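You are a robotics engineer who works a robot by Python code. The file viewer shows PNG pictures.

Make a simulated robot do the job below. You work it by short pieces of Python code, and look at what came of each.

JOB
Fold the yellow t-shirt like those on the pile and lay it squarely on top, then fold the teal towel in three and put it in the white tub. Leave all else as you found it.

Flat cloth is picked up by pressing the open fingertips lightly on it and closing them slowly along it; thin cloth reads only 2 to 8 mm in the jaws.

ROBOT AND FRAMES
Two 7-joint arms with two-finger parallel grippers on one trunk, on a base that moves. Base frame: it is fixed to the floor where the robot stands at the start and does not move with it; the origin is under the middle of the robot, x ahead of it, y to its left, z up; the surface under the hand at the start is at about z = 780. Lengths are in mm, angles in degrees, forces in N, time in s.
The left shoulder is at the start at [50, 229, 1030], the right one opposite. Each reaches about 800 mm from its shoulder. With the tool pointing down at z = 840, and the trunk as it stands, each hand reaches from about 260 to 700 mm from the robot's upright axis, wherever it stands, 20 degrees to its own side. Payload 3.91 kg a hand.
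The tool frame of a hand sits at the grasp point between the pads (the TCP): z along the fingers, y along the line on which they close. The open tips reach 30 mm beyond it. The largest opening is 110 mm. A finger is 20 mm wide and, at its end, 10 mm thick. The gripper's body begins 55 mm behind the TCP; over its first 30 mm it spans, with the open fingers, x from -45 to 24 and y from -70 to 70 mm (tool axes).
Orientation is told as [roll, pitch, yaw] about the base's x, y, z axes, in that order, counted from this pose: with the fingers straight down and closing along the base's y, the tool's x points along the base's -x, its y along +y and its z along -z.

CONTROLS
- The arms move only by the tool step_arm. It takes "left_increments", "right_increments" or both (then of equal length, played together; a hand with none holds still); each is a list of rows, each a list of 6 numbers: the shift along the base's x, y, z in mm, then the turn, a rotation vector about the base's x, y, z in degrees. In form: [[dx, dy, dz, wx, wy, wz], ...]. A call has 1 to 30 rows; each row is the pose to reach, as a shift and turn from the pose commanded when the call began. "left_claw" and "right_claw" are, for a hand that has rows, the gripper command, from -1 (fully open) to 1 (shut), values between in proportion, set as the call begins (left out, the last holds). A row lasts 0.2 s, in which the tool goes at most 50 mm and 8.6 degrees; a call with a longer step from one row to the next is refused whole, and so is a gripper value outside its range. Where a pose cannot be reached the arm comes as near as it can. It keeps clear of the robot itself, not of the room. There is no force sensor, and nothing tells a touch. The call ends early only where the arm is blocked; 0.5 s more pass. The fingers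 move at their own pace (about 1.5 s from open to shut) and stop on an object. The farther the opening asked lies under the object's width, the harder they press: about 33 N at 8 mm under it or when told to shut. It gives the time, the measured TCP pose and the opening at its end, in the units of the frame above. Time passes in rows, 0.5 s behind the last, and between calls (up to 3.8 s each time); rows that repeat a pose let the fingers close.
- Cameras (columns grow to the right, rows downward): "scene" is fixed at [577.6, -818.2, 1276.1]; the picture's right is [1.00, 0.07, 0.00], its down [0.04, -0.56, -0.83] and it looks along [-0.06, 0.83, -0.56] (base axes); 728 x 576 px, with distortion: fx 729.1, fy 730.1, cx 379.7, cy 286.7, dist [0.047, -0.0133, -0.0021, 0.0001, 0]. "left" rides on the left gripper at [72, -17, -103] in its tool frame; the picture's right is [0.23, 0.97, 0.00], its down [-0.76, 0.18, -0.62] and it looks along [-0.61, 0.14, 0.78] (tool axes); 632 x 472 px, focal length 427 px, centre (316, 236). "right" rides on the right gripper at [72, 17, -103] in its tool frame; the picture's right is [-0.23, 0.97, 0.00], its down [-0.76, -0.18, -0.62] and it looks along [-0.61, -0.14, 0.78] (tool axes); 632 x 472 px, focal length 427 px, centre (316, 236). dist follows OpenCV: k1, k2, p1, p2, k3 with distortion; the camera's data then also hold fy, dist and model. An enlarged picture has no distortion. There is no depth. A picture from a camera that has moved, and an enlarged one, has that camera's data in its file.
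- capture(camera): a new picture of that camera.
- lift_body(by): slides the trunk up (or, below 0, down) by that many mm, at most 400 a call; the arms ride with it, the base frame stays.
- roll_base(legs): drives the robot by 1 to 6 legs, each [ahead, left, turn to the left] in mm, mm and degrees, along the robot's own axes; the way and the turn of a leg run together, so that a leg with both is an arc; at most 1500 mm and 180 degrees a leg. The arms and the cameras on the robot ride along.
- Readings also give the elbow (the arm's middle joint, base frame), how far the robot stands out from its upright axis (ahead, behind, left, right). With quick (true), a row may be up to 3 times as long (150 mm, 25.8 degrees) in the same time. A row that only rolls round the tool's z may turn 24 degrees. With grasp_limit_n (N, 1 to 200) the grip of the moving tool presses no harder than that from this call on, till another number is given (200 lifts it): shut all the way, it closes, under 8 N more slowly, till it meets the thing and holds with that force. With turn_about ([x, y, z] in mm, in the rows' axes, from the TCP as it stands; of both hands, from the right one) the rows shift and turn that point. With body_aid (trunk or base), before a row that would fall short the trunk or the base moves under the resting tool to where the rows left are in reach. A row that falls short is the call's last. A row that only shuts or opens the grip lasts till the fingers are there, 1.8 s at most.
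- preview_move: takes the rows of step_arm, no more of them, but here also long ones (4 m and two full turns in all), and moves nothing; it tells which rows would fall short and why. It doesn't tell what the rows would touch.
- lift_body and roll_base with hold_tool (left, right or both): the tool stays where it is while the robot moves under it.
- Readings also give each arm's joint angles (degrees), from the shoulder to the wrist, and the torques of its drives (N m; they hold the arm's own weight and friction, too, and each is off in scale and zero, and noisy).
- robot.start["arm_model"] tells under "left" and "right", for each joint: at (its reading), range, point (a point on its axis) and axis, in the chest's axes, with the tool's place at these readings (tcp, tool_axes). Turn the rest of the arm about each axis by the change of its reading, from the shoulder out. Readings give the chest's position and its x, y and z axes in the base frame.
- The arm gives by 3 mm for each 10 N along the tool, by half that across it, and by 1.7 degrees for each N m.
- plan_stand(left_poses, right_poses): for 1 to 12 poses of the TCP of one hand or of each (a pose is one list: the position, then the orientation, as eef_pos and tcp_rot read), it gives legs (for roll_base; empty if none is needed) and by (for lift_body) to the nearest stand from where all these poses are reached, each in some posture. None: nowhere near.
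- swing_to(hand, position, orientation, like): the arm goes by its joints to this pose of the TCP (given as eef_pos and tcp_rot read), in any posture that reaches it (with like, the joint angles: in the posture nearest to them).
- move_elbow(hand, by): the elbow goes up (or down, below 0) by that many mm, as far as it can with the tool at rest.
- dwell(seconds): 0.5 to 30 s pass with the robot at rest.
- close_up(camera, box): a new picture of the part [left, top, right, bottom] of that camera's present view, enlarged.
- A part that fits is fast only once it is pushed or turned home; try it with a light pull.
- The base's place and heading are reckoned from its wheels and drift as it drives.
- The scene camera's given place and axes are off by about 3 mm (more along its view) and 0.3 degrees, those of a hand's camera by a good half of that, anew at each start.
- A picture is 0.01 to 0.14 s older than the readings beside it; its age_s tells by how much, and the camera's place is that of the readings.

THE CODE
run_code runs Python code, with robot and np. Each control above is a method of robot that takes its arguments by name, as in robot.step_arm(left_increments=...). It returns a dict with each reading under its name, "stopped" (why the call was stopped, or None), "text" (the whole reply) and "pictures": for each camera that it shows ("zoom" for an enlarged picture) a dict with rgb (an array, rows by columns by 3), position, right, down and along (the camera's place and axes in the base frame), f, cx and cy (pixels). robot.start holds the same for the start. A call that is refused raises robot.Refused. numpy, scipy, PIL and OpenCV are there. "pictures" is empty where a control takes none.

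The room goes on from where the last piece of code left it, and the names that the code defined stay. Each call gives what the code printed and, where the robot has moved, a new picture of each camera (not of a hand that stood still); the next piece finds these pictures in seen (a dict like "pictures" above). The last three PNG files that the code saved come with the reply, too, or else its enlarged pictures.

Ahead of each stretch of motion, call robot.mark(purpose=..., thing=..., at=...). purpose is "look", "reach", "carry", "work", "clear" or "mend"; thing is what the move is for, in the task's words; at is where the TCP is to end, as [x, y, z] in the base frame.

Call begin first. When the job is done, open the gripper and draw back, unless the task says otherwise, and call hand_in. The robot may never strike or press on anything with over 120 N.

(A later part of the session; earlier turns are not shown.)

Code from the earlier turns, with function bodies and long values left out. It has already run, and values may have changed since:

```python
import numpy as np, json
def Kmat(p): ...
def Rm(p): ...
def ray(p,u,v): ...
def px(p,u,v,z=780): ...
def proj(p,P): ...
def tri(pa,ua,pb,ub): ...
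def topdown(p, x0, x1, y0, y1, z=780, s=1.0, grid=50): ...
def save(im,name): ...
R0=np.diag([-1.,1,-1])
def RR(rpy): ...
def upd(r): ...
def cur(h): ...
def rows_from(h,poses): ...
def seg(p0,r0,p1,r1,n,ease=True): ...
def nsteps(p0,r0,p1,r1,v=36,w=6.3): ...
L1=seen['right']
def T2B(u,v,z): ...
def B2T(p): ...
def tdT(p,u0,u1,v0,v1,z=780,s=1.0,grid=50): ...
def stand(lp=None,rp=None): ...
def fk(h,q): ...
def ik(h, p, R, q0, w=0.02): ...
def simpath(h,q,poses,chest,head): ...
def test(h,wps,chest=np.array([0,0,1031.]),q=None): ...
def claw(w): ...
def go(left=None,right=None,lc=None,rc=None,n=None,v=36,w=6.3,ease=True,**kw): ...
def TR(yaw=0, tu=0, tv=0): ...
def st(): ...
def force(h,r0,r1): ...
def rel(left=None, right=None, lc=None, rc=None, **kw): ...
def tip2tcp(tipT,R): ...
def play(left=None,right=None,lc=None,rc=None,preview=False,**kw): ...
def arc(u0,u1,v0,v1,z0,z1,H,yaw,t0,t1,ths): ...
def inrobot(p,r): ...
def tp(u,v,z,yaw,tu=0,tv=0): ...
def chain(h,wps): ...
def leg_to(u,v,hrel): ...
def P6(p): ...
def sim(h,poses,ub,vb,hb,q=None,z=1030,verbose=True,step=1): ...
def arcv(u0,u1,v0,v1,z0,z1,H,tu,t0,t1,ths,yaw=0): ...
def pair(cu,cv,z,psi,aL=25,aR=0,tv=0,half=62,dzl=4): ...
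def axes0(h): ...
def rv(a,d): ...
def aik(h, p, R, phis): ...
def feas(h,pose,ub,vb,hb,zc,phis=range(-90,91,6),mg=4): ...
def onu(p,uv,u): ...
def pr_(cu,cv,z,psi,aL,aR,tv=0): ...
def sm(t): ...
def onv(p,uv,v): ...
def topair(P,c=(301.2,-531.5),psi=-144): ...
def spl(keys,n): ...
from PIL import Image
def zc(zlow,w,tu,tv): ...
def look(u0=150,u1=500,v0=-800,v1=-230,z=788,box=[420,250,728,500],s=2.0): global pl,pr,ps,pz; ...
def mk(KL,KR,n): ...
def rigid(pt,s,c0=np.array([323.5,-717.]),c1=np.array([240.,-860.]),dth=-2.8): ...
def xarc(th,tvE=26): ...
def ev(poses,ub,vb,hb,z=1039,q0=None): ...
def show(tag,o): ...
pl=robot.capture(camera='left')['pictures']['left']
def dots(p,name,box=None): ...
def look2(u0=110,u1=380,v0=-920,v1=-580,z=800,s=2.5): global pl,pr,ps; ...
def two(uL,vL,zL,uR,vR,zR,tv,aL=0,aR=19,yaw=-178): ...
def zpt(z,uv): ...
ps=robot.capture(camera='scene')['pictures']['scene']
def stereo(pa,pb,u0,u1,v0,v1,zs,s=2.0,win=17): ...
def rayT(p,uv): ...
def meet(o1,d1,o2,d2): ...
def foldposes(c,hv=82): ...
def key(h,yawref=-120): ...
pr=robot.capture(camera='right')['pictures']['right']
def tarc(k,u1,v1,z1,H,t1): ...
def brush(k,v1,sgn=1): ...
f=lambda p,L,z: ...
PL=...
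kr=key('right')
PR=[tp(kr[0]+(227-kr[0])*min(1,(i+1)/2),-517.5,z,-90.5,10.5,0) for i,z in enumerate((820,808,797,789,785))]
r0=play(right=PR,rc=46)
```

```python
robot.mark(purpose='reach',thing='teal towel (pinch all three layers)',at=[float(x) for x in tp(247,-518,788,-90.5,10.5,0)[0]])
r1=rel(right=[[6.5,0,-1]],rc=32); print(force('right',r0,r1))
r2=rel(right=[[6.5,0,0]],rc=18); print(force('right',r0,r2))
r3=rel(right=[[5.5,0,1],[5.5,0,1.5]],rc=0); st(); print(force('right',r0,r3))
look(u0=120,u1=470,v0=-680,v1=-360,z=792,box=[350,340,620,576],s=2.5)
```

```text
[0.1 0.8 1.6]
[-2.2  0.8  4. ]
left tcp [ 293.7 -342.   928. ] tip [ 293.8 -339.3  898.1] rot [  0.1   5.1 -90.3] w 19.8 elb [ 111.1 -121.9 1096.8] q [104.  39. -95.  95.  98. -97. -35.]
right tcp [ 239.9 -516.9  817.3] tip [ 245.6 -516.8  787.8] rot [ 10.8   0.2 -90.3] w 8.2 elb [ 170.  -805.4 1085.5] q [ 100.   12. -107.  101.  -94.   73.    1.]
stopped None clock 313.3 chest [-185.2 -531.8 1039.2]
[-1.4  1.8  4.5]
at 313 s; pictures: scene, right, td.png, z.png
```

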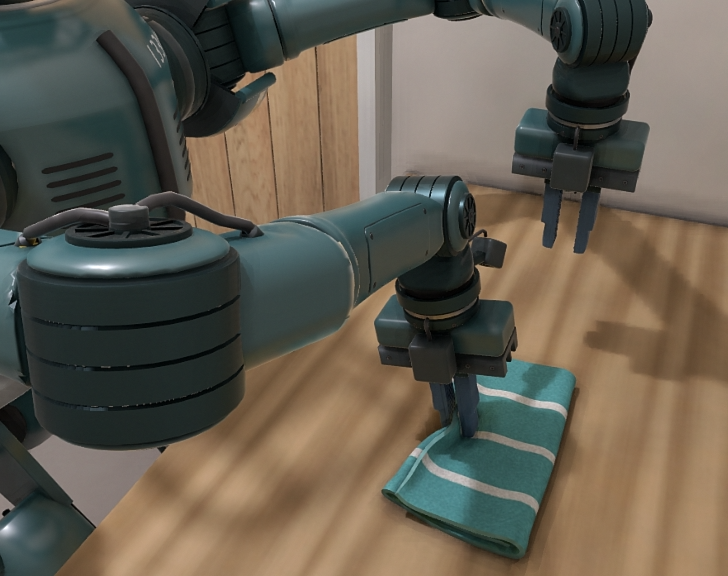

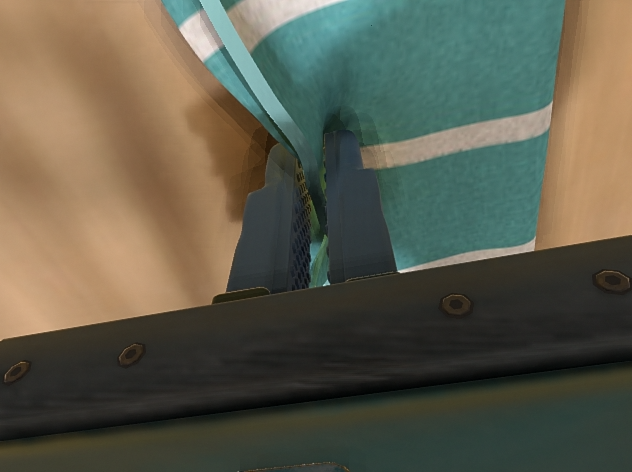

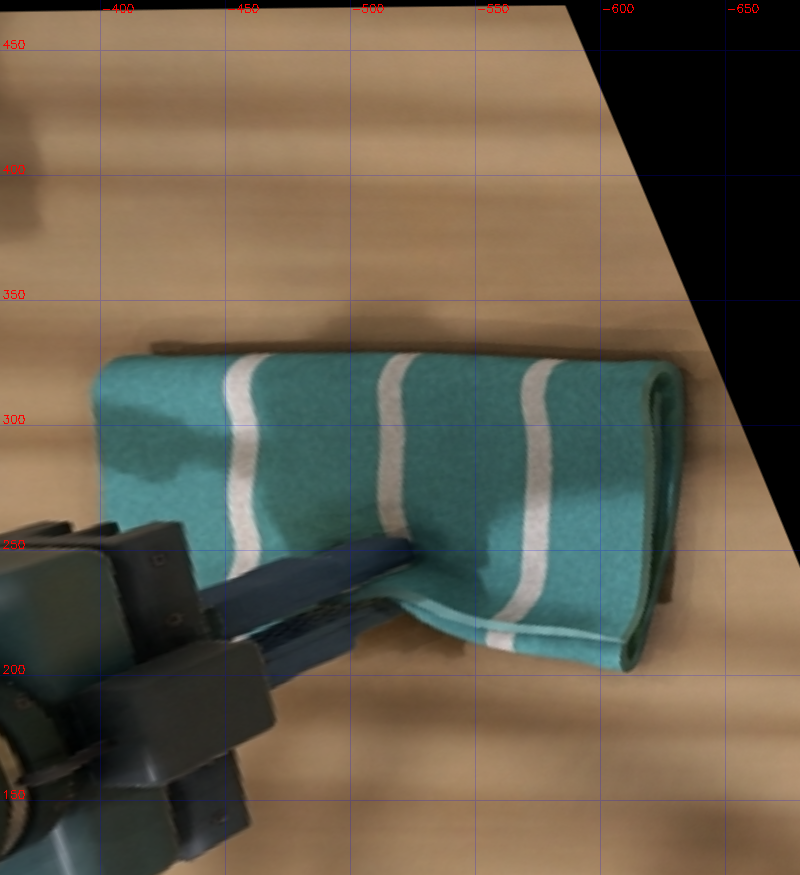

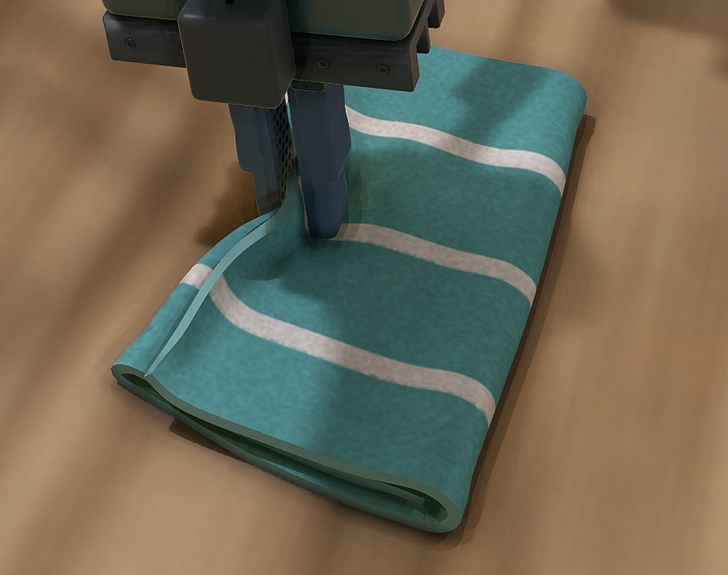

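```python
B=(-160,-655,0)
for tvv in (0,):
    q,o=sim('right',[tp(535,-963,945,-90,22,tvv),tp(548,-963,875,-90,22,tvv),tp(486,-963,797,-90,22,tvv),tp(465,-963,810,-90,6,tvv),tp(465,-940,920,-90,10,tvv)],*B,z=1039)
dB=np.array(B[:2])-np.array([-185.2,-531.8])
KR=[(0,)+key('right'),(2,256,-517,815,-90,11,0),(4,285,-520,860,-90,12,0),(7,345,-555,920,-90,15,0),(11,440,-660,950,-90,19,0),(15,495,-790,955,-90,22,0),(17,503,-828,953,-90,22,0),(18,504,-835,952,-90,22,0)]
PR=[tp(*k) for k in spl(KR,18)]
sim('right',PR[-1:],-185.2,-531.8,0.5,z=1039)
print(max(np.linalg.norm(a[0]-b[0]) for a,b in zip(PR,PR[1:])))
t=robot.preview_move(right_increments=rows_from('right',PR))['text']; print(t)
if t.startswith('every row'):
    robot.mark(purpose='carry',thing='teal towel (into the white tub)',at=[float(x) for x in tp(486,-963,797,-90,22,0)[0]])
    r=play(right=PR); st(); look2(u0=380,u1=660,v0=-1150,v1=-700,z=828,s=2)
```

```text
right tcp [ 523.8 -963.   972.8] q [ 105.   30. -101.   45.  -84.   76.  -75.] err 0.0 0.0 elb [  160. -1021.  1108.] wr [ 453. -963. 1149.]
right tcp [ 536.8 -963.   902.8] q [  98.   29. -102.   43.  -85.   69.  -75.] err 0.0 0.0 elb [  169. -1015.  1075.] wr [ 466. -963. 1079.]
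right tcp [ 474.8 -963.   824.8] q [  95.   42. -106.   71.  -93.   60.  -59.] err 0.0 0.0 elb [  131. -1079.  1055.] wr [ 404. -963. 1001.]
right tcp [ 461.9 -963.   839.8] q [  96.   35. -104.   56.  -82.   78.  -70.] err 0.0 0.0 elb [  154. -1046.  1060.] wr [ 442. -963. 1029.]
right tcp [ 459.8 -940.   949.5] q [ 106.   35. -102.   60.  -81.   85.  -66.] err 0.0 0.0 elb [  146. -1045.  1109.] wr [ 427. -940. 1137.]
right tcp [ 492.8 -835.   979.8] q [ 106.   32. -101.   49.  -84.   76.  -72.] err 0.0 0.0 elb [ 132. -904. 1113.] wr [ 422. -835. 1156.]
38.84981407496257
every row is in reach
left tcp [ 294.1 -342.1  927.8] tip [ 294.1 -339.4  897.9] rot [ -0.    5.1 -90.3] w 19.8 elb [ 111.1 -121.9 1096.8] q [104.  39. -95.  95.  98. -97. -35.]
right tcp [ 495.2 -834.8  980.3] tip [ 506.3 -834.8  952.4] rot [ 21.7   0.1 -90.1] w 7.2 elb [ 133.6 -902.4 1105.6] q [105.  31. -97.  48. -88.  78. -73.]
stopped None clock 317.3 chest [-184.7 -531.9 1039.2]
at 319 s; pictures: scene, right, tl.png, tr.png
```

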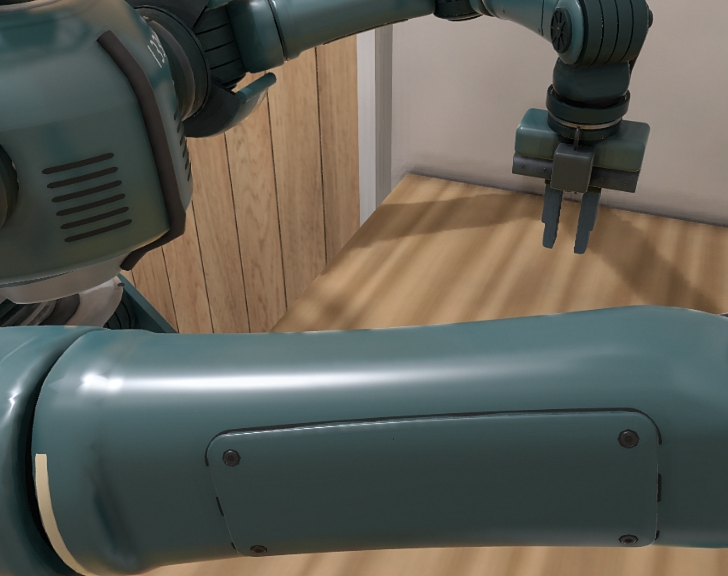

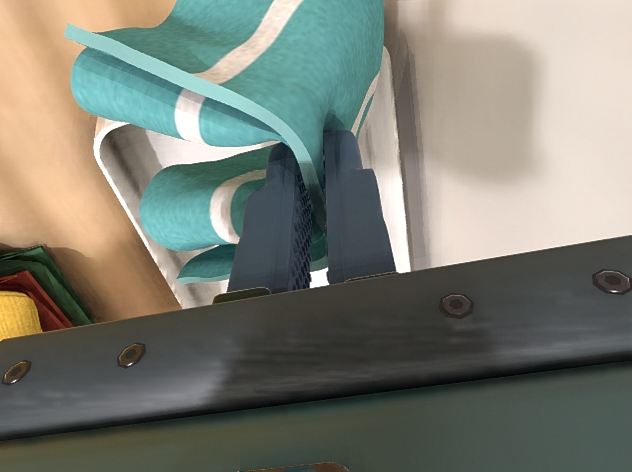

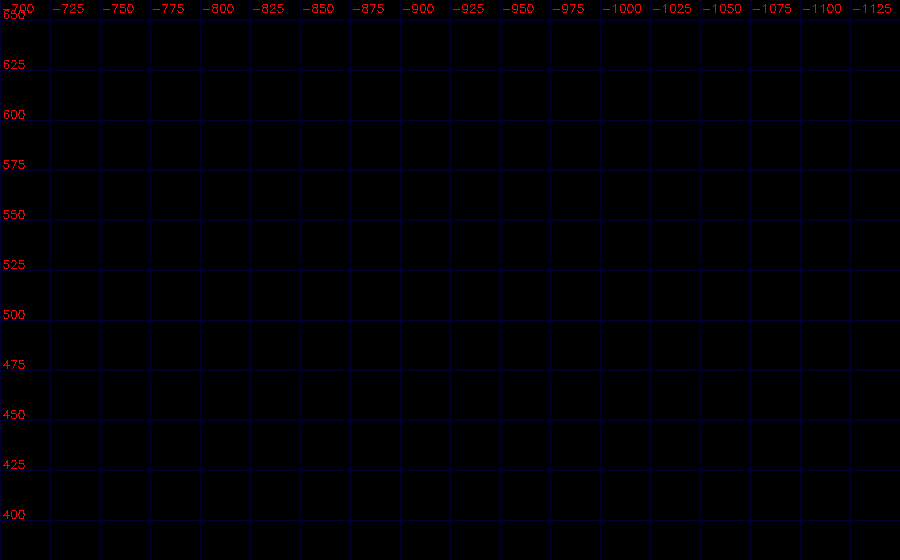

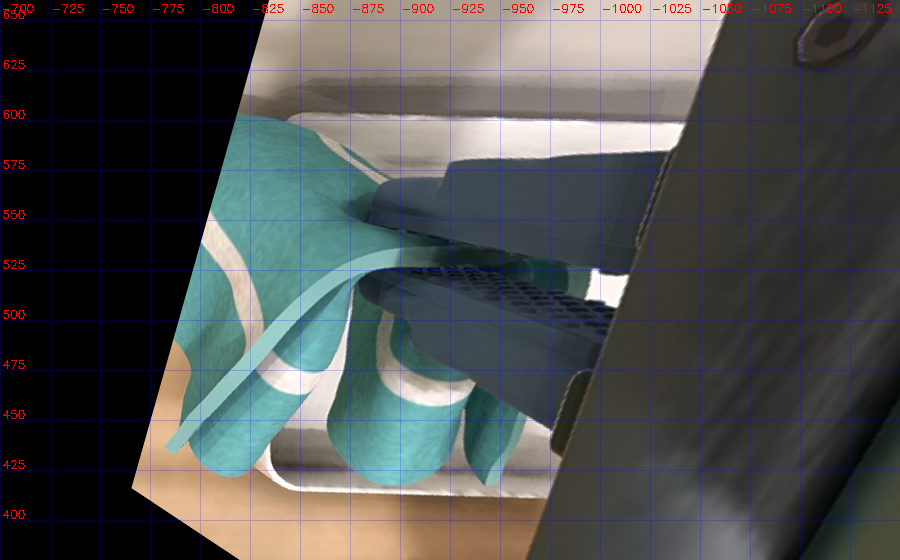

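```python
print('cam',B2T(pr['position']))
p,R=cur('right'); M=R.as_matrix()@R0; tip=B2T(p+30*M[:,2]); top=B2T(p+2*M[:,2]); print('tip',tip,'edge centre',top)
for n,uv in [('+v flap corner',(68,32)),('+v fold end',(75,85)),('+v stripe on fold',(190,120)),('+v stripe flap',(210,80)),('-v fold end',(142,210)),('-v stripe on fold',(222,215)),('-v flap corner',(178,282)),('bottom?',(384,45))]:
    o,d=rayT(pr,uv); out=[]
    for z in (990,970,950,930,910,890,870):
        X=o+d*(z-o[2])/d[2]; out.append('%d:(%d,%d) %d'%(z,X[0],X[1],np.linalg.norm(X-top)))
    print(n,' '.join(out))
z1=robot.close_up(camera='right',box=[40,0,440,299])['pictures']['zoom']; Image.fromarray(z1['rgb']).save('a.png')
pl=robot.capture(camera='left')['pictures']['left']; Image.fromarray(pl['rgb']).save('b.png')
print('tub rim',f(pr,[(97,150),(112,120),(180,308),(388,50),(398,150),(408,268)],828))
```

```text
cam [ 472.1 -762.2 1083.2]
tip [ 506.3 -834.8  952.4] edge centre [ 495.9 -834.8  978.4]
+v flap corner 990:(458,-770) 75 970:(455,-772) 74 950:(453,-774) 79 930:(450,-776) 88 910:(447,-777) 101 890:(444,-779) 116 870:(441,-781) 132
+v fold end 990:(455,-779) 70 970:(451,-782) 69 950:(447,-786) 74 930:(444,-789) 83 910:(440,-793) 97 890:(437,-797) 112 870:(433,-800) 129
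+v stripe on fold 990:(472,-792) 49 970:(472,-799) 43 950:(472,-805) 47 930:(472,-812) 58 910:(472,-818) 74 890:(472,-825) 92 870:(472,-831) 111
+v stripe flap 990:(479,-786) 52 970:(480,-791) 46 950:(482,-796) 49 930:(483,-801) 59 910:(485,-806) 74 890:(486,-812) 91 870:(488,-817) 110
-v fold end 990:(454,-807) 51 970:(450,-817) 49 950:(446,-827) 57 930:(442,-837) 72 910:(438,-846) 90 890:(434,-856) 109 870:(430,-866) 130
-v stripe on fold 990:(469,-817) 33 970:(469,-828) 28 950:(468,-840) 39 930:(468,-852) 58 910:(467,-864) 79 890:(467,-875) 101 870:(467,-887) 124
-v flap corner 990:(452,-830) 45 970:(448,-845) 49 950:(444,-859) 64 930:(439,-874) 84 910:(435,-889) 106 890:(431,-903) 129 870:(427,-918) 153
bottom? 990:(519,-791) 50 970:(529,-798) 50 950:(539,-804) 60 930:(549,-811) 76 910:(559,-817) 95 890:(569,-823) 115 870:(579,-830) 137
tub rim [[418.3, -842.9], [433.4, -830.5], [410.0, -971.9], [603.4, -847.5], [601.6, -918.7], [596.8, -1037.4]]
at 321 s; pictures: a.png, b.png
```

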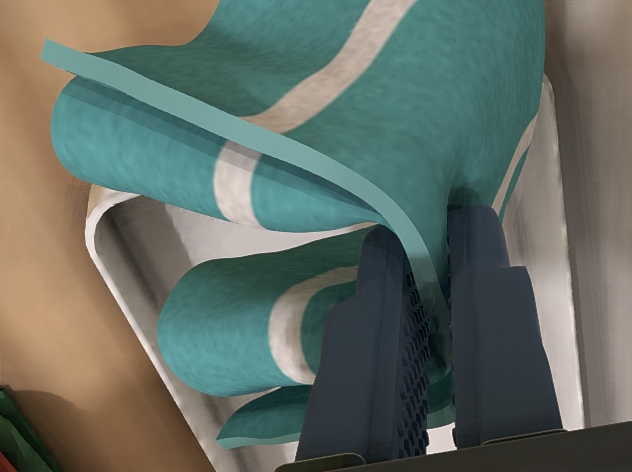

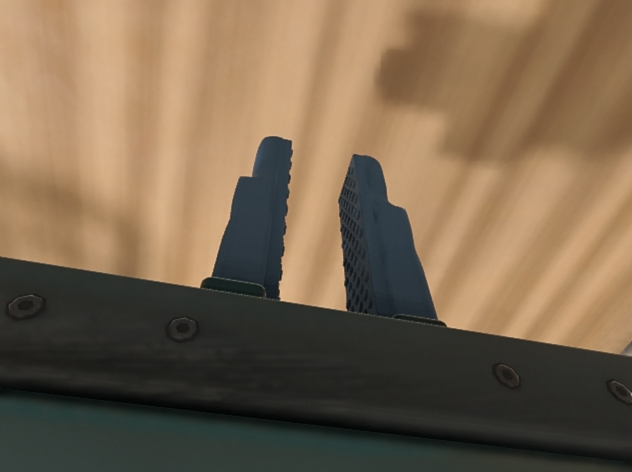

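```python
res=[]
for (ub,hb) in [(-148,0),(-150,-6),(-166,-12),(-172,-18),(-178,-25)]:
    for vb in (-660,-690,-720,-750,-780):
        for tu,tvL,tvR in [(25,-20,-10),(30,-20,-12),(30,-15,-5)]:
            P=[(tp(u,-963+75,z,-90,tu,tvL),tp(u,-963-75,z,-90,tu,tvR)) for u,z in ((535,930),(545,880),(486,800))]
            o=ev(P,ub,vb,hb,z=1050)
            res.append((max(o['left']['err'],o['right']['err']),ub,vb,hb,tu,tvL,tvR,o['left']['j4'][0],o['right']['j4'][0],o['right']['ev'][0],o['left']['j2']))
for x in sorted([x for x in res if x[0]<2],key=lambda x:-x[9])[:14]: print(np.round(x).tolist())
```

```text
[0.0, -166.0, -690.0, -12.0, 30.0, -20.0, -12.0, 14.0, 24.0, -1089.0, -15.0]
[0.0, -166.0, -720.0, -12.0, 30.0, -20.0, -12.0, 35.0, 28.0, -1106.0, -2.0]
[0.0, -166.0, -720.0, -12.0, 30.0, -15.0, -5.0, 27.0, 26.0, -1119.0, -8.0]
[0.0, -166.0, -750.0, -12.0, 30.0, -20.0, -12.0, 45.0, 29.0, -1122.0, 5.0]
[0.0, -166.0, -780.0, -12.0, 30.0, -20.0, -12.0, 52.0, 29.0, -1136.0, 11.0]
[0.0, -166.0, -750.0, -12.0, 30.0, -15.0, -5.0, 40.0, 28.0, -1137.0, 1.0]
[0.0, -150.0, -720.0, -6.0, 30.0, -20.0, -12.0, 25.0, 54.0, -1139.0, -14.0]
[0.0, -150.0, -750.0, -6.0, 25.0, -20.0, -10.0, 26.0, 46.0, -1147.0, -10.0]
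[1.0, -150.0, -720.0, -6.0, 30.0, -15.0, -5.0, 9.0, 53.0, -1152.0, -23.0]
[0.0, -166.0, -780.0, -12.0, 30.0, -15.0, -5.0, 49.0, 29.0, -1152.0, 8.0]
[0.0, -150.0, -750.0, -6.0, 30.0, -20.0, -12.0, 38.0, 55.0, -1155.0, -4.0]
[0.0, -150.0, -780.0, -6.0, 25.0, -20.0, -10.0, 38.0, 46.0, -1161.0, -1.0]
[0.0, -150.0, -780.0, -6.0, 30.0, -20.0, -12.0, 47.0, 55.0, -1168.0, 2.0]
[0.0, -150.0, -750.0, -6.0, 30.0, -15.0, -5.0, 32.0, 54.0, -1170.0, -9.0]
at 321 s; pictures: none, as the robot has not moved
```

```python
KR=[(0,)+key('right'),(1.5,503,-820,970,-90,22,0),(5,475,-710,968,-90,20,0),(9,430,-590,948,-90,18,0),(11,405,-562,925,-90,17,0),(13,385,-560,893,-90,17,0),(15,358,-560,860,-90,18,0),(17,326,-560,831,-90,19,0),(19,297,-560,810,-90,20,0),(21,280,-560,800,-90,20,0)]
PR=[tp(*k) for k in spl(KR,21)]
t=robot.preview_move(right_increments=rows_from('right',PR))['text']; print(t)
if t.startswith('every row'):
    robot.mark(purpose='mend',thing='teal towel (lay it down to take it with two hands)',at=[float(x) for x in PR[-1][0]])
    r=play(right=PR); st(); look(u0=150,u1=470,v0=-720,v1=-400,z=795,box=[380,380,680,576],s=2.5)
```

```text
every row is in reach
left tcp [ 294.  -342.   927.8] tip [ 294.  -339.3  897.9] rot [ -0.    5.1 -90.3] w 19.8 elb [ 106.8 -121.  1095.6] q [104.  39. -95.  95.  98. -97. -35.]
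right tcp [ 270.7 -560.8  827.6] tip [ 281.  -561.   799.4] rot [ 20.2  -0.4 -90.2] w 7.1 elb [ 158.8 -841.2 1093.2] q [ 102.   20. -109.  107. -105.   72.    2.]
stopped None clock 325.6 chest [-186.  -531.4 1037.9]
at 326 s; pictures: scene, right, td.png, z.png
```

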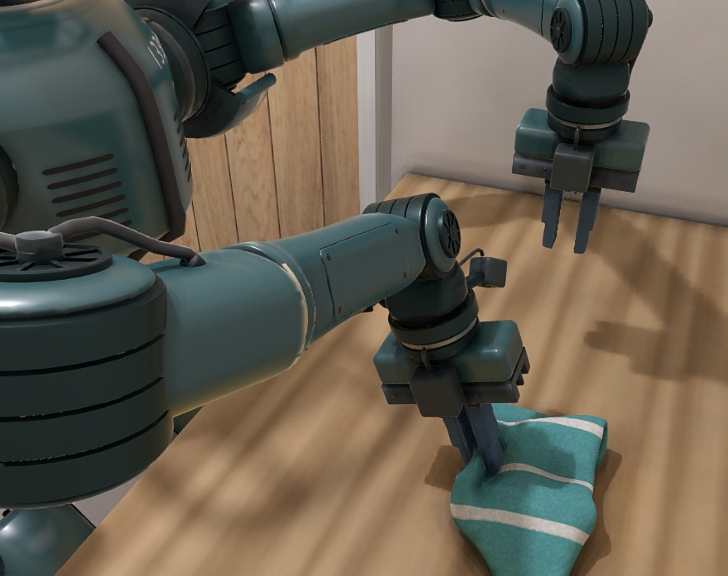

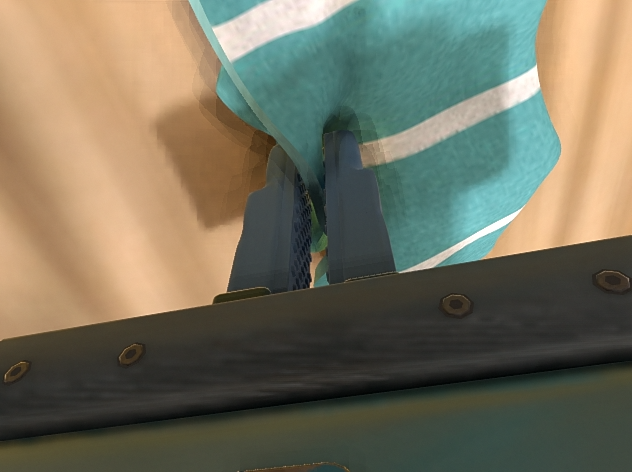

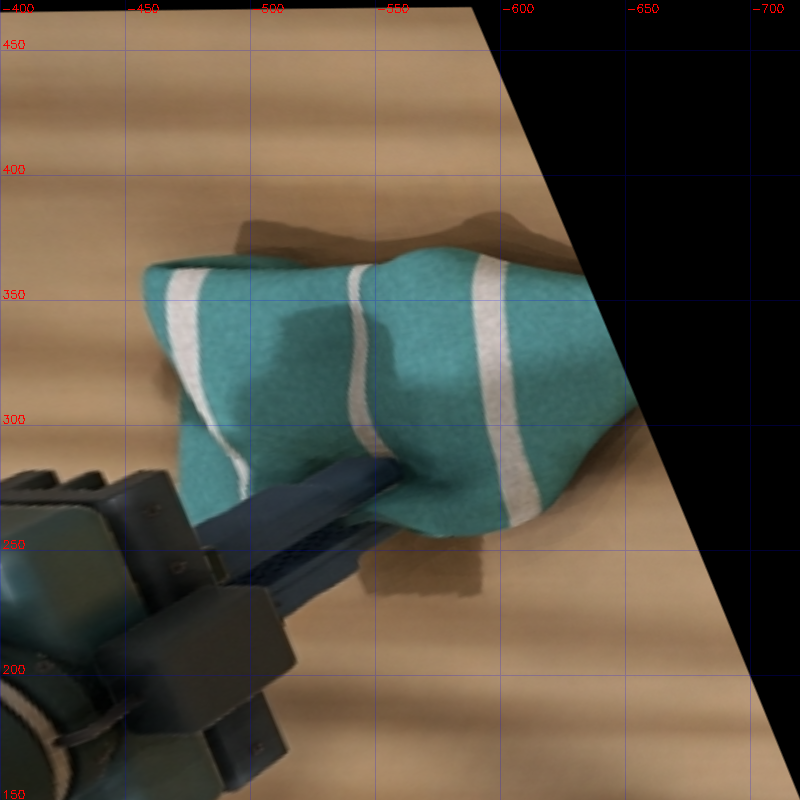

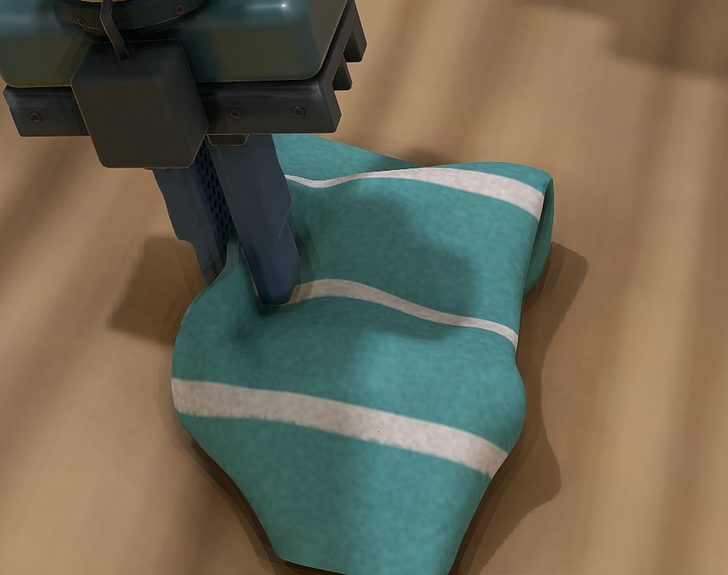

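```python
z1=robot.close_up(camera='scene',box=[430,440,602,576])['pictures']['zoom']; Image.fromarray(z1['rgb']).save('a.png')
z2=robot.close_up(camera='right',box=[160,0,580,314])['pictures']['zoom']; Image.fromarray(z2['rgb']).save('b.png')
pl=robot.capture(camera='left')['pictures']['left']; Image.fromarray(pl['rgb']).save('c.png')
for n,a,b in [('mid stripe at far fold',(590,487),(538,80)),('ridge',(596,515),(560,150))]:
    P,e=tri(ps,a,pr,b); print(n,B2T(P),round(e,1))
```

```text
mid stripe at far fold [ 362.1 -556.   808.7] 0.8
ridge [ 370.9 -585.9  813.3] 1.7
at 326 s; pictures: a.png, b.png, c.png
```

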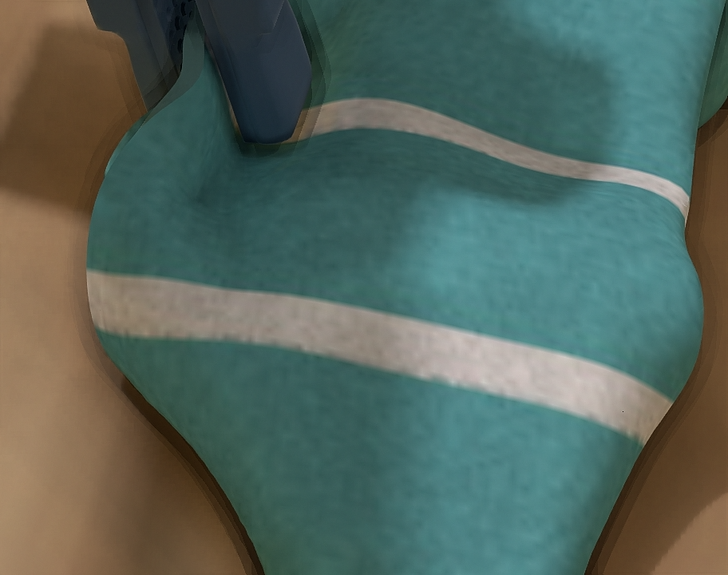

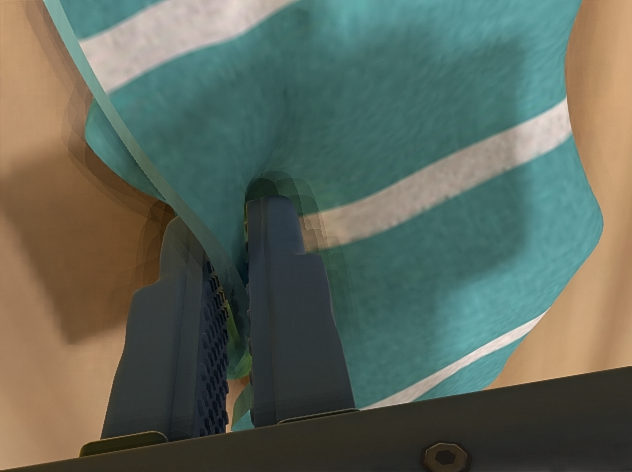

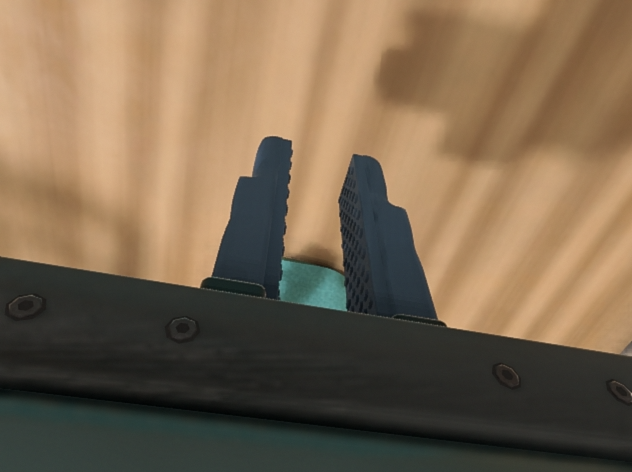

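```python
KR=[(0,)+key('right'),(2,272,-559,828,-90,17,0),(4,255,-555,868,-90,12,0),(6,242,-550,905,-90,6,0),(7.5,243,-547,918,-90,1,0),(9.5,263,-545,904,-90,-6,0),(12,295,-545,872,-90,-15,0),(14,320,-545,843,-90,-21,0),(16,338,-545,818,-90,-25,0),(18,345,-545,803,-90,-26,0)]
PR=[tp(*k) for k in spl(KR,18)]
sim('right',PR[-1:],-186,-531.4,0.5,z=1038)
t=robot.preview_move(right_increments=rows_from('right',PR))['text']; print(t)
if t.startswith('every row'):
    robot.mark(purpose='mend',thing='teal towel (turn it over to free its corners)',at=[float(x) for x in PR[-1][0]])
    r=play(right=PR); st(); look(u0=150,u1=470,v0=-720,v1=-400,z=795,box=[380,380,680,576],s=2.5)
```

```text
right tcp [ 358.2 -545.   830. ] q [ 87. -16. -98.   8. -72. 109. -64.] err 1.9 0.7 elb [ 157. -652. 1020.] wr [ 438. -547. 1002.]
right hand would fall short: row 18 (row 18: joint 4 at its end (1 is at the shoulder); short by 4.0 mm and 0.0 degrees; another posture of the arm reaches the last pose; with body_aid the robot looks for a place from which the rows are in reach)
at 326 s; pictures: scene
```

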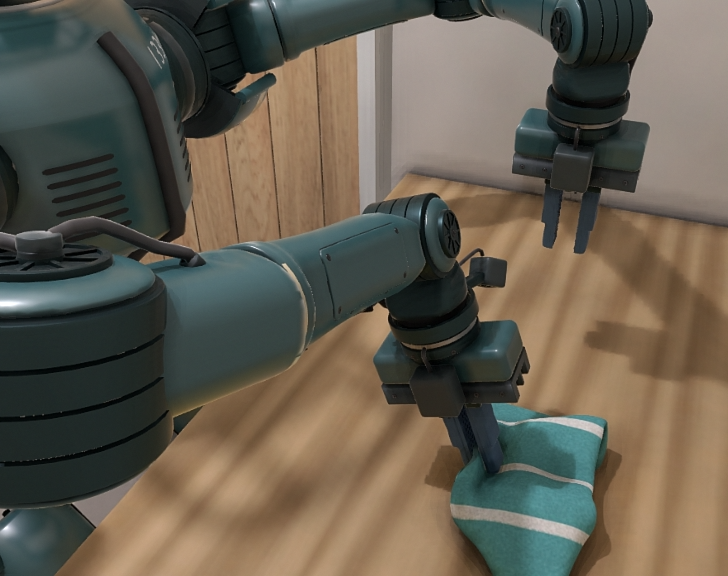

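```python
KR=[(0,)+key('right'),(2,268,-560,828,-90,17,0),(4,240,-559,868,-90,12,0),(6,220,-557,905,-90,6,0),(7.5,220,-555,918,-90,1,0),(9.5,240,-555,904,-90,-6,0),(12,272,-555,872,-90,-15,0),(14,297,-555,843,-90,-21,0),(16,315,-555,818,-90,-24,0),(18,322,-555,803,-90,-25,0)]
PR=[tp(*k) for k in spl(KR,18)]
t=robot.preview_move(right_increments=rows_from('right',PR))['text']; print(t)
if t.startswith('every row'):
    robot.mark(purpose='mend',thing='teal towel (turn it over to free its corners)',at=[float(x) for x in PR[-1][0]])
    r=play(right=PR); st(); look(u0=150,u1=470,v0=-720,v1=-400,z=795,box=[350,380,650,576],s=2.5)
```

```text
every row is in reach
left tcp [ 293.8 -341.9  927.9] tip [ 293.8 -339.3  898. ] rot [ -0.    5.1 -90.3] w 19.8 elb [ 106.8 -121.  1095.6] q [104.  39. -95.  95.  98. -97. -35.]
right tcp [ 332.4 -554.5  828.4] tip [ 319.7 -554.3  801.2] rot [-25.    0.4 -89.8] w 6.6 elb [ 176.2 -738.3 1032.3] q [  90.    0. -100.   42.  -66.  102.  -48.]
stopped None clock 329.5 chest [-186.  -531.3 1038.2]
at 330 s; pictures: scene, right, td.png, z.png
```

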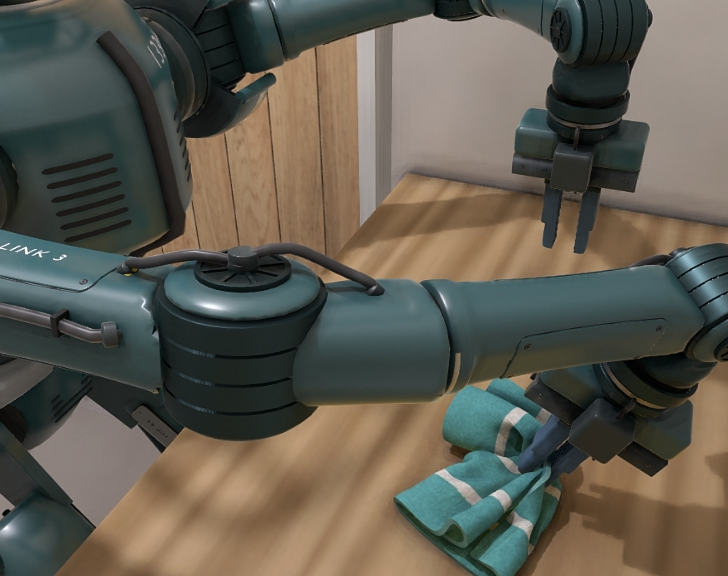

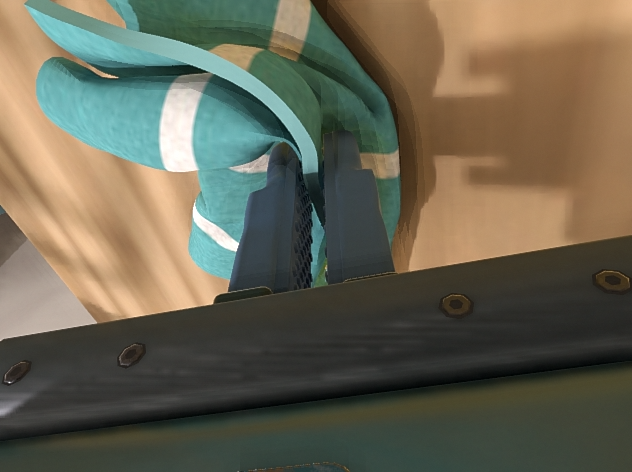

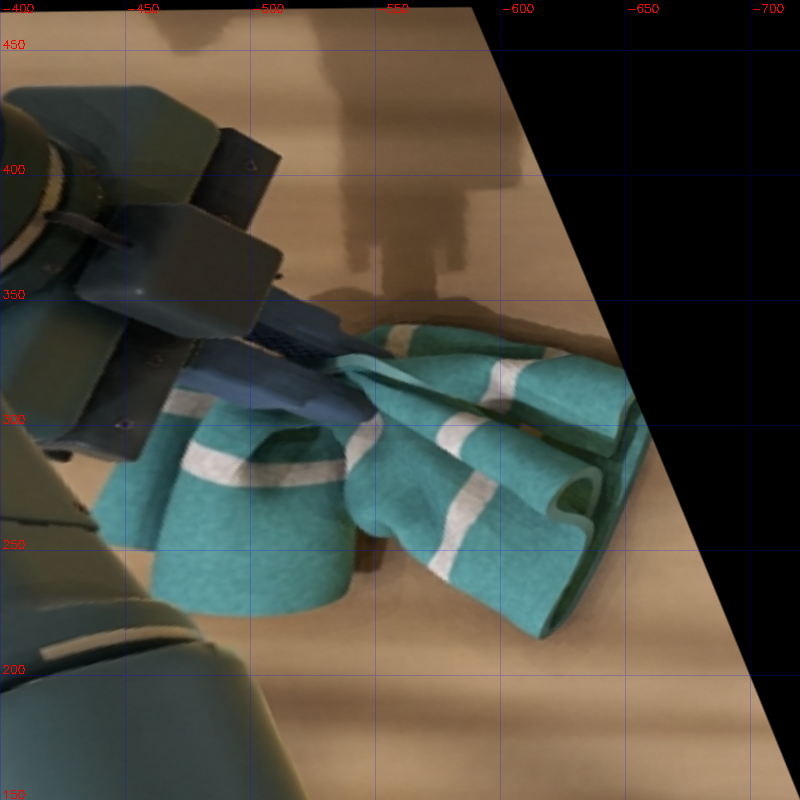

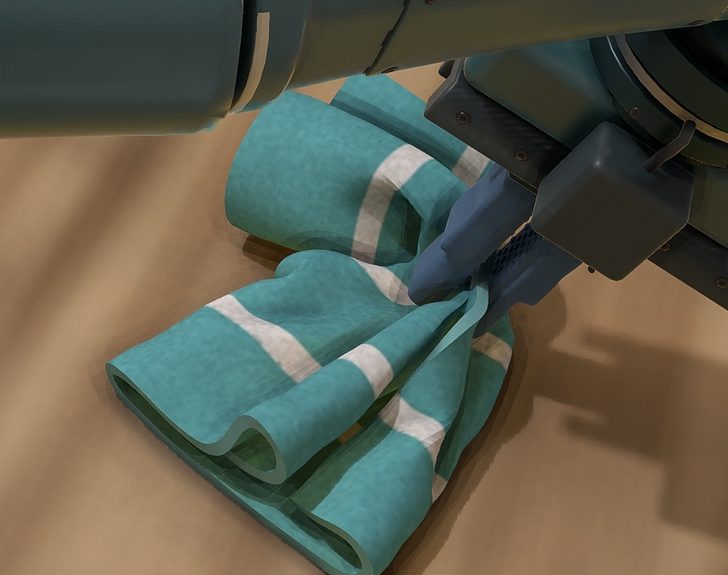

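```python
KL=[(0,)+key('left'),(3,268,-380,895,-90,0,-3),(6,245,-425,880,-90,0,-12)]
PL=[tp(*k) for k in spl(KL,6)]
sim('left',PL[-1:],-186,-531.4,0.5,z=1038)
t=robot.preview_move(left_increments=rows_from('left',PL))['text']; print(t)
if t.startswith('every row'):
    robot.mark(purpose='mend',thing='teal towel (go to its left end)',at=[float(x) for x in PL[-1][0]])
    r=play(left=PL,lc=70); st(); look2(u0=170,u1=400,v0=-700,v1=-400,z=805,s=3)
```

```text
left tcp [ 245.  -418.8  909.3] q [ 98.  41. -90. 107. 103. -83. -24.] err 0.0 0.0 elb [ 106. -113. 1074.] wr [ 245. -379. 1095.]
every row is in reach
left tcp [ 245.9 -418.3  911.1] tip [ 246.  -424.4  881.7] rot [  0.2 -11.9 -89.9] w 69.7 elb [ 104.8 -110.6 1076.5] q [ 99.  41. -90. 107. 102. -83. -24.]
right tcp [ 332.4 -554.5  828.6] tip [ 319.8 -554.4  801.4] rot [-24.9   0.3 -89.8] w 6.6 elb [ 175.5 -736.2 1035.8] q [  90.    0. -100.   42.  -66.  102.  -48.]
stopped None clock 331.3 chest [-186.2 -531.4 1037.5]
at 331 s; pictures: scene, left, tl.png, tr.png
```

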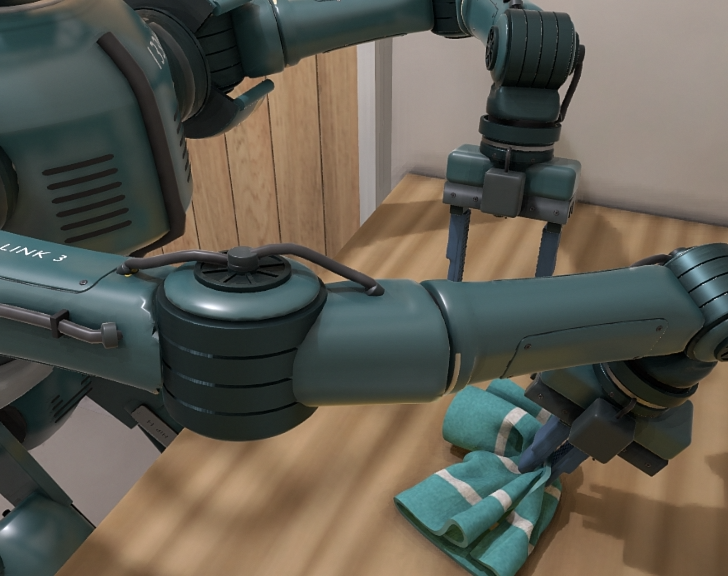

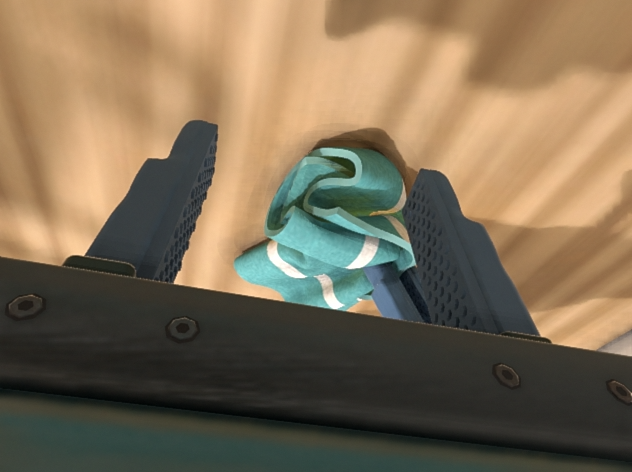

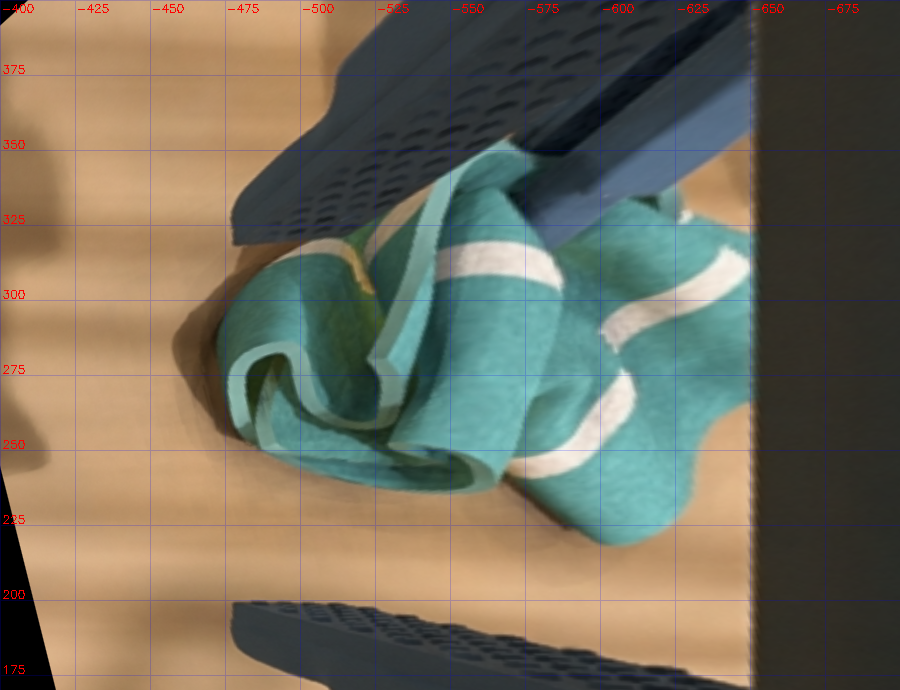

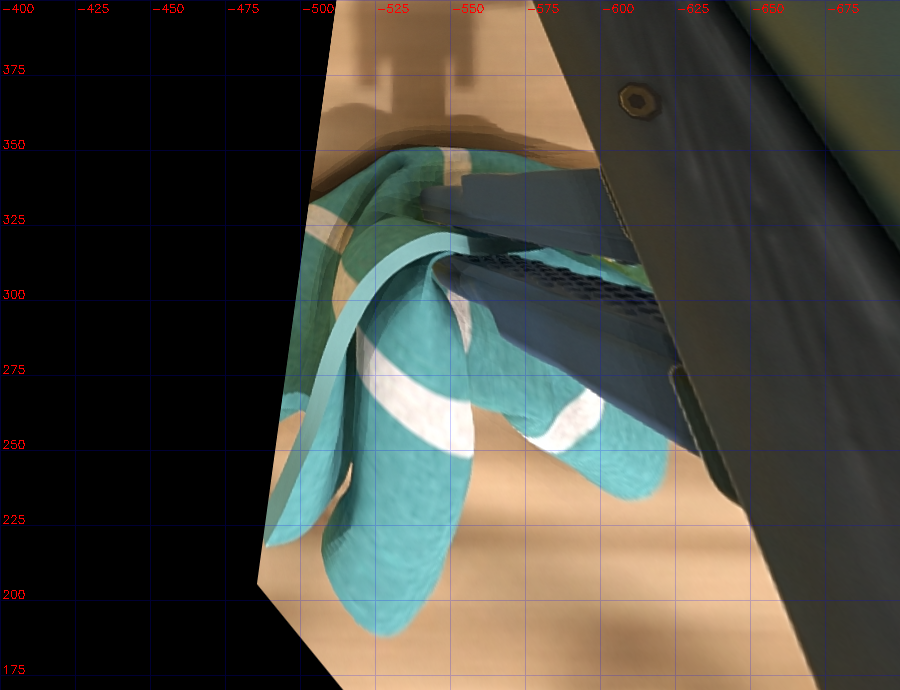

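```python
zl=robot.close_up(camera='left',box=[220,130,460,309])['pictures']['zoom']; Image.fromarray(zl['rgb']).save('a.png')
zr=robot.close_up(camera='right',box=[10,0,410,299])['pictures']['zoom']; Image.fromarray(zr['rgb']).save('b.png')
zs=robot.close_up(camera='scene',box=[380,370,640,576])['pictures']['zoom']; Image.fromarray(zs['rgb']).save('c.png')
```

```text
at 331 s; pictures: a.png, b.png, c.png
```

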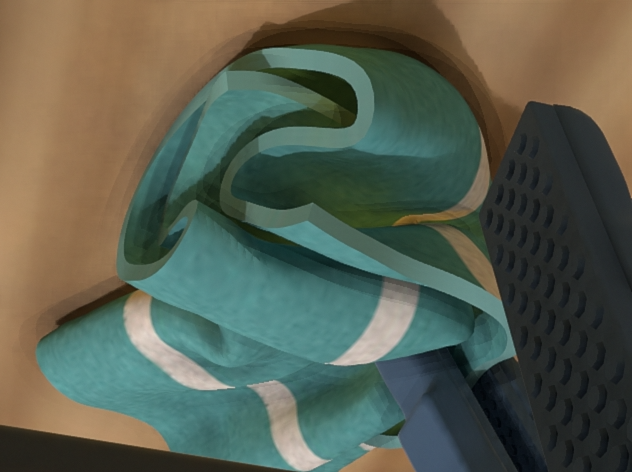

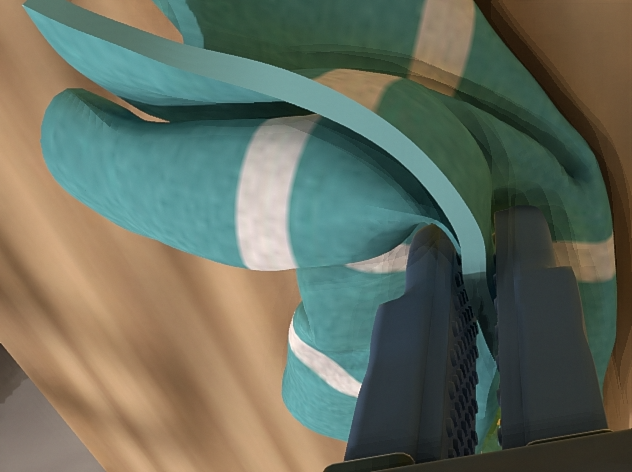

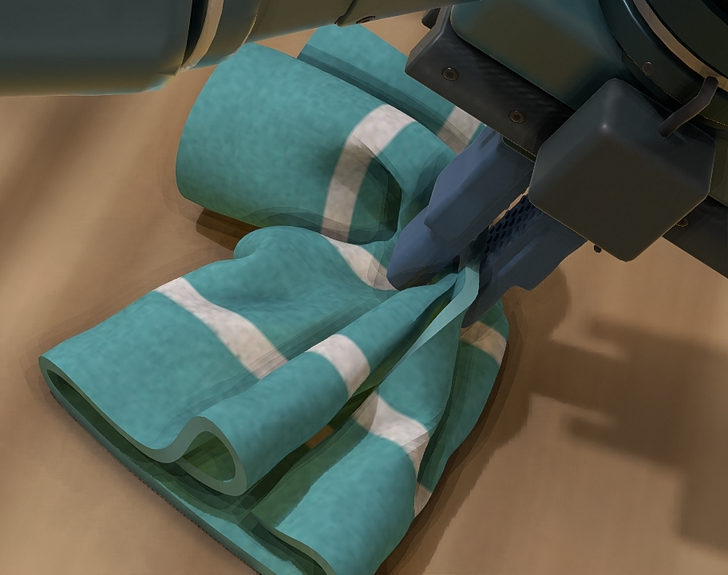

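```python
for n,pa,a,pb,b in [('flap corner L/R',zl,(312,205),zr,(27,5)),('flap corner L/S',zl,(312,205),zs,(330,22)),('tube top end L/R',zl,(196,203),zr,(75,90)),('tube top end L/S',zl,(196,203),zs,(240,42)),
    ('tube low end L/S',zl,(130,280),zs,(180,185)),('stripe on tube top L/R',zl,(402,282),zr,(290,117)),('stripe on tube top L/S',zl,(402,282),zs,(400,110)),('stripe tube side L/R',zl,(355,362),zr,(265,268)),('stripe -v mid L/S',zl,(135,293),zs,(168,283))]:
    P,e=tri(pa,a,pb,b); print(n,B2T(P),round(e,1))
for z in (800,810,820): print(z,'-v tube end',B2T(px(zs,225,460,z=z)),'-v tube stripe',B2T(px(zs,345,352,z=z)))
```

```text
flap corner L/R [ 271.7 -487.5  839.3] 1.4
flap corner L/S [ 268.4 -489.2  839.2] 6.5
tube top end L/R [ 250.4 -504.5  826.9] 4.1
tube top end L/S [ 244.4 -502.5  832.7] 9.8
tube low end L/S [ 238.5 -553.5  814.9] 3.7
stripe on tube top L/R [ 302.5 -514.6  828.2] 7.1
stripe on tube top L/S [ 297.  -514.   833.3] 5.5
stripe tube side L/R [ 295.8 -535.6  840. ] 2.9
stripe -v mid L/S [ 242.7 -578.4  798.9] 1.8
800 -v tube end [ 276.7 -633.9  800. ] -v tube stripe [ 298.1 -584.8  800. ]
810 -v tube end [ 278.4 -641.5  810. ] -v tube stripe [ 299.3 -593.3  810. ]
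820 -v tube end [ 280.1 -649.   820. ] -v tube stripe [ 300.5 -601.9  820. ]
at 331 s; pictures: none, as the robot has not moved
```

```python
KR=[(0,)+key('right'),(2,312,-554,815,-90,-17,0),(4,294,-555,826,-90,-6,0),(6,270,-556,826,-90,6,0),(8,248,-557,816,-90,15,0),(10,236,-558,806,-90,20,0)]
KL=[(0,)+key('left'),(4,280,-405,885,-84,0,-13),(10,315,-410,878,-72,-2,-15)]
PL,PR=mk(KL,KR,10)
sim('left',PL[-1:],-186,-531.4,0.5,z=1038)
t=robot.preview_move(left_increments=rows_from('left',PL),right_increments=rows_from('right',PR))['text']; print(t)
if t.startswith('every row'):
    robot.mark(purpose='mend',thing='teal towel (draw the flap back to uncover the second fold)',at=[float(x) for x in PR[-1][0]])
    r=play(left=PL,right=PR,lc=44); st(); look(u0=150,u1=420,v0=-720,v1=-400,z=795,box=[330,370,620,576],s=2.5)
```

```text
left tcp [ 316.  -402.2  907. ] q [ 97.  36. -90.  88. 106. -83. -21.] err 0.0 0.0 elb [ 120. -132. 1068.] wr [ 323. -353. 1090.]
every row is in reach
left tcp [ 315.4 -401.1  906.2] tip [ 314.5 -408.9  877.2] rot [ -6.4 -13.8 -71.2] w 43.4 elb [ 118.3 -127.6 1065.5] q [ 96.  37. -89.  88. 106. -84. -21.]
right tcp [ 225.3 -557.7  834.1] tip [ 235.3 -557.6  805.8] rot [ 19.5   0.2 -90. ] w 6.8 elb [ 155.8 -844.2 1108.6] q [ 105.   19. -110.  116. -103.   73.   10.]
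stopped None clock 333.8 chest [-185.9 -531.3 1037.5]
at 334 s; pictures: scene, right, left, td.png, z.png
```

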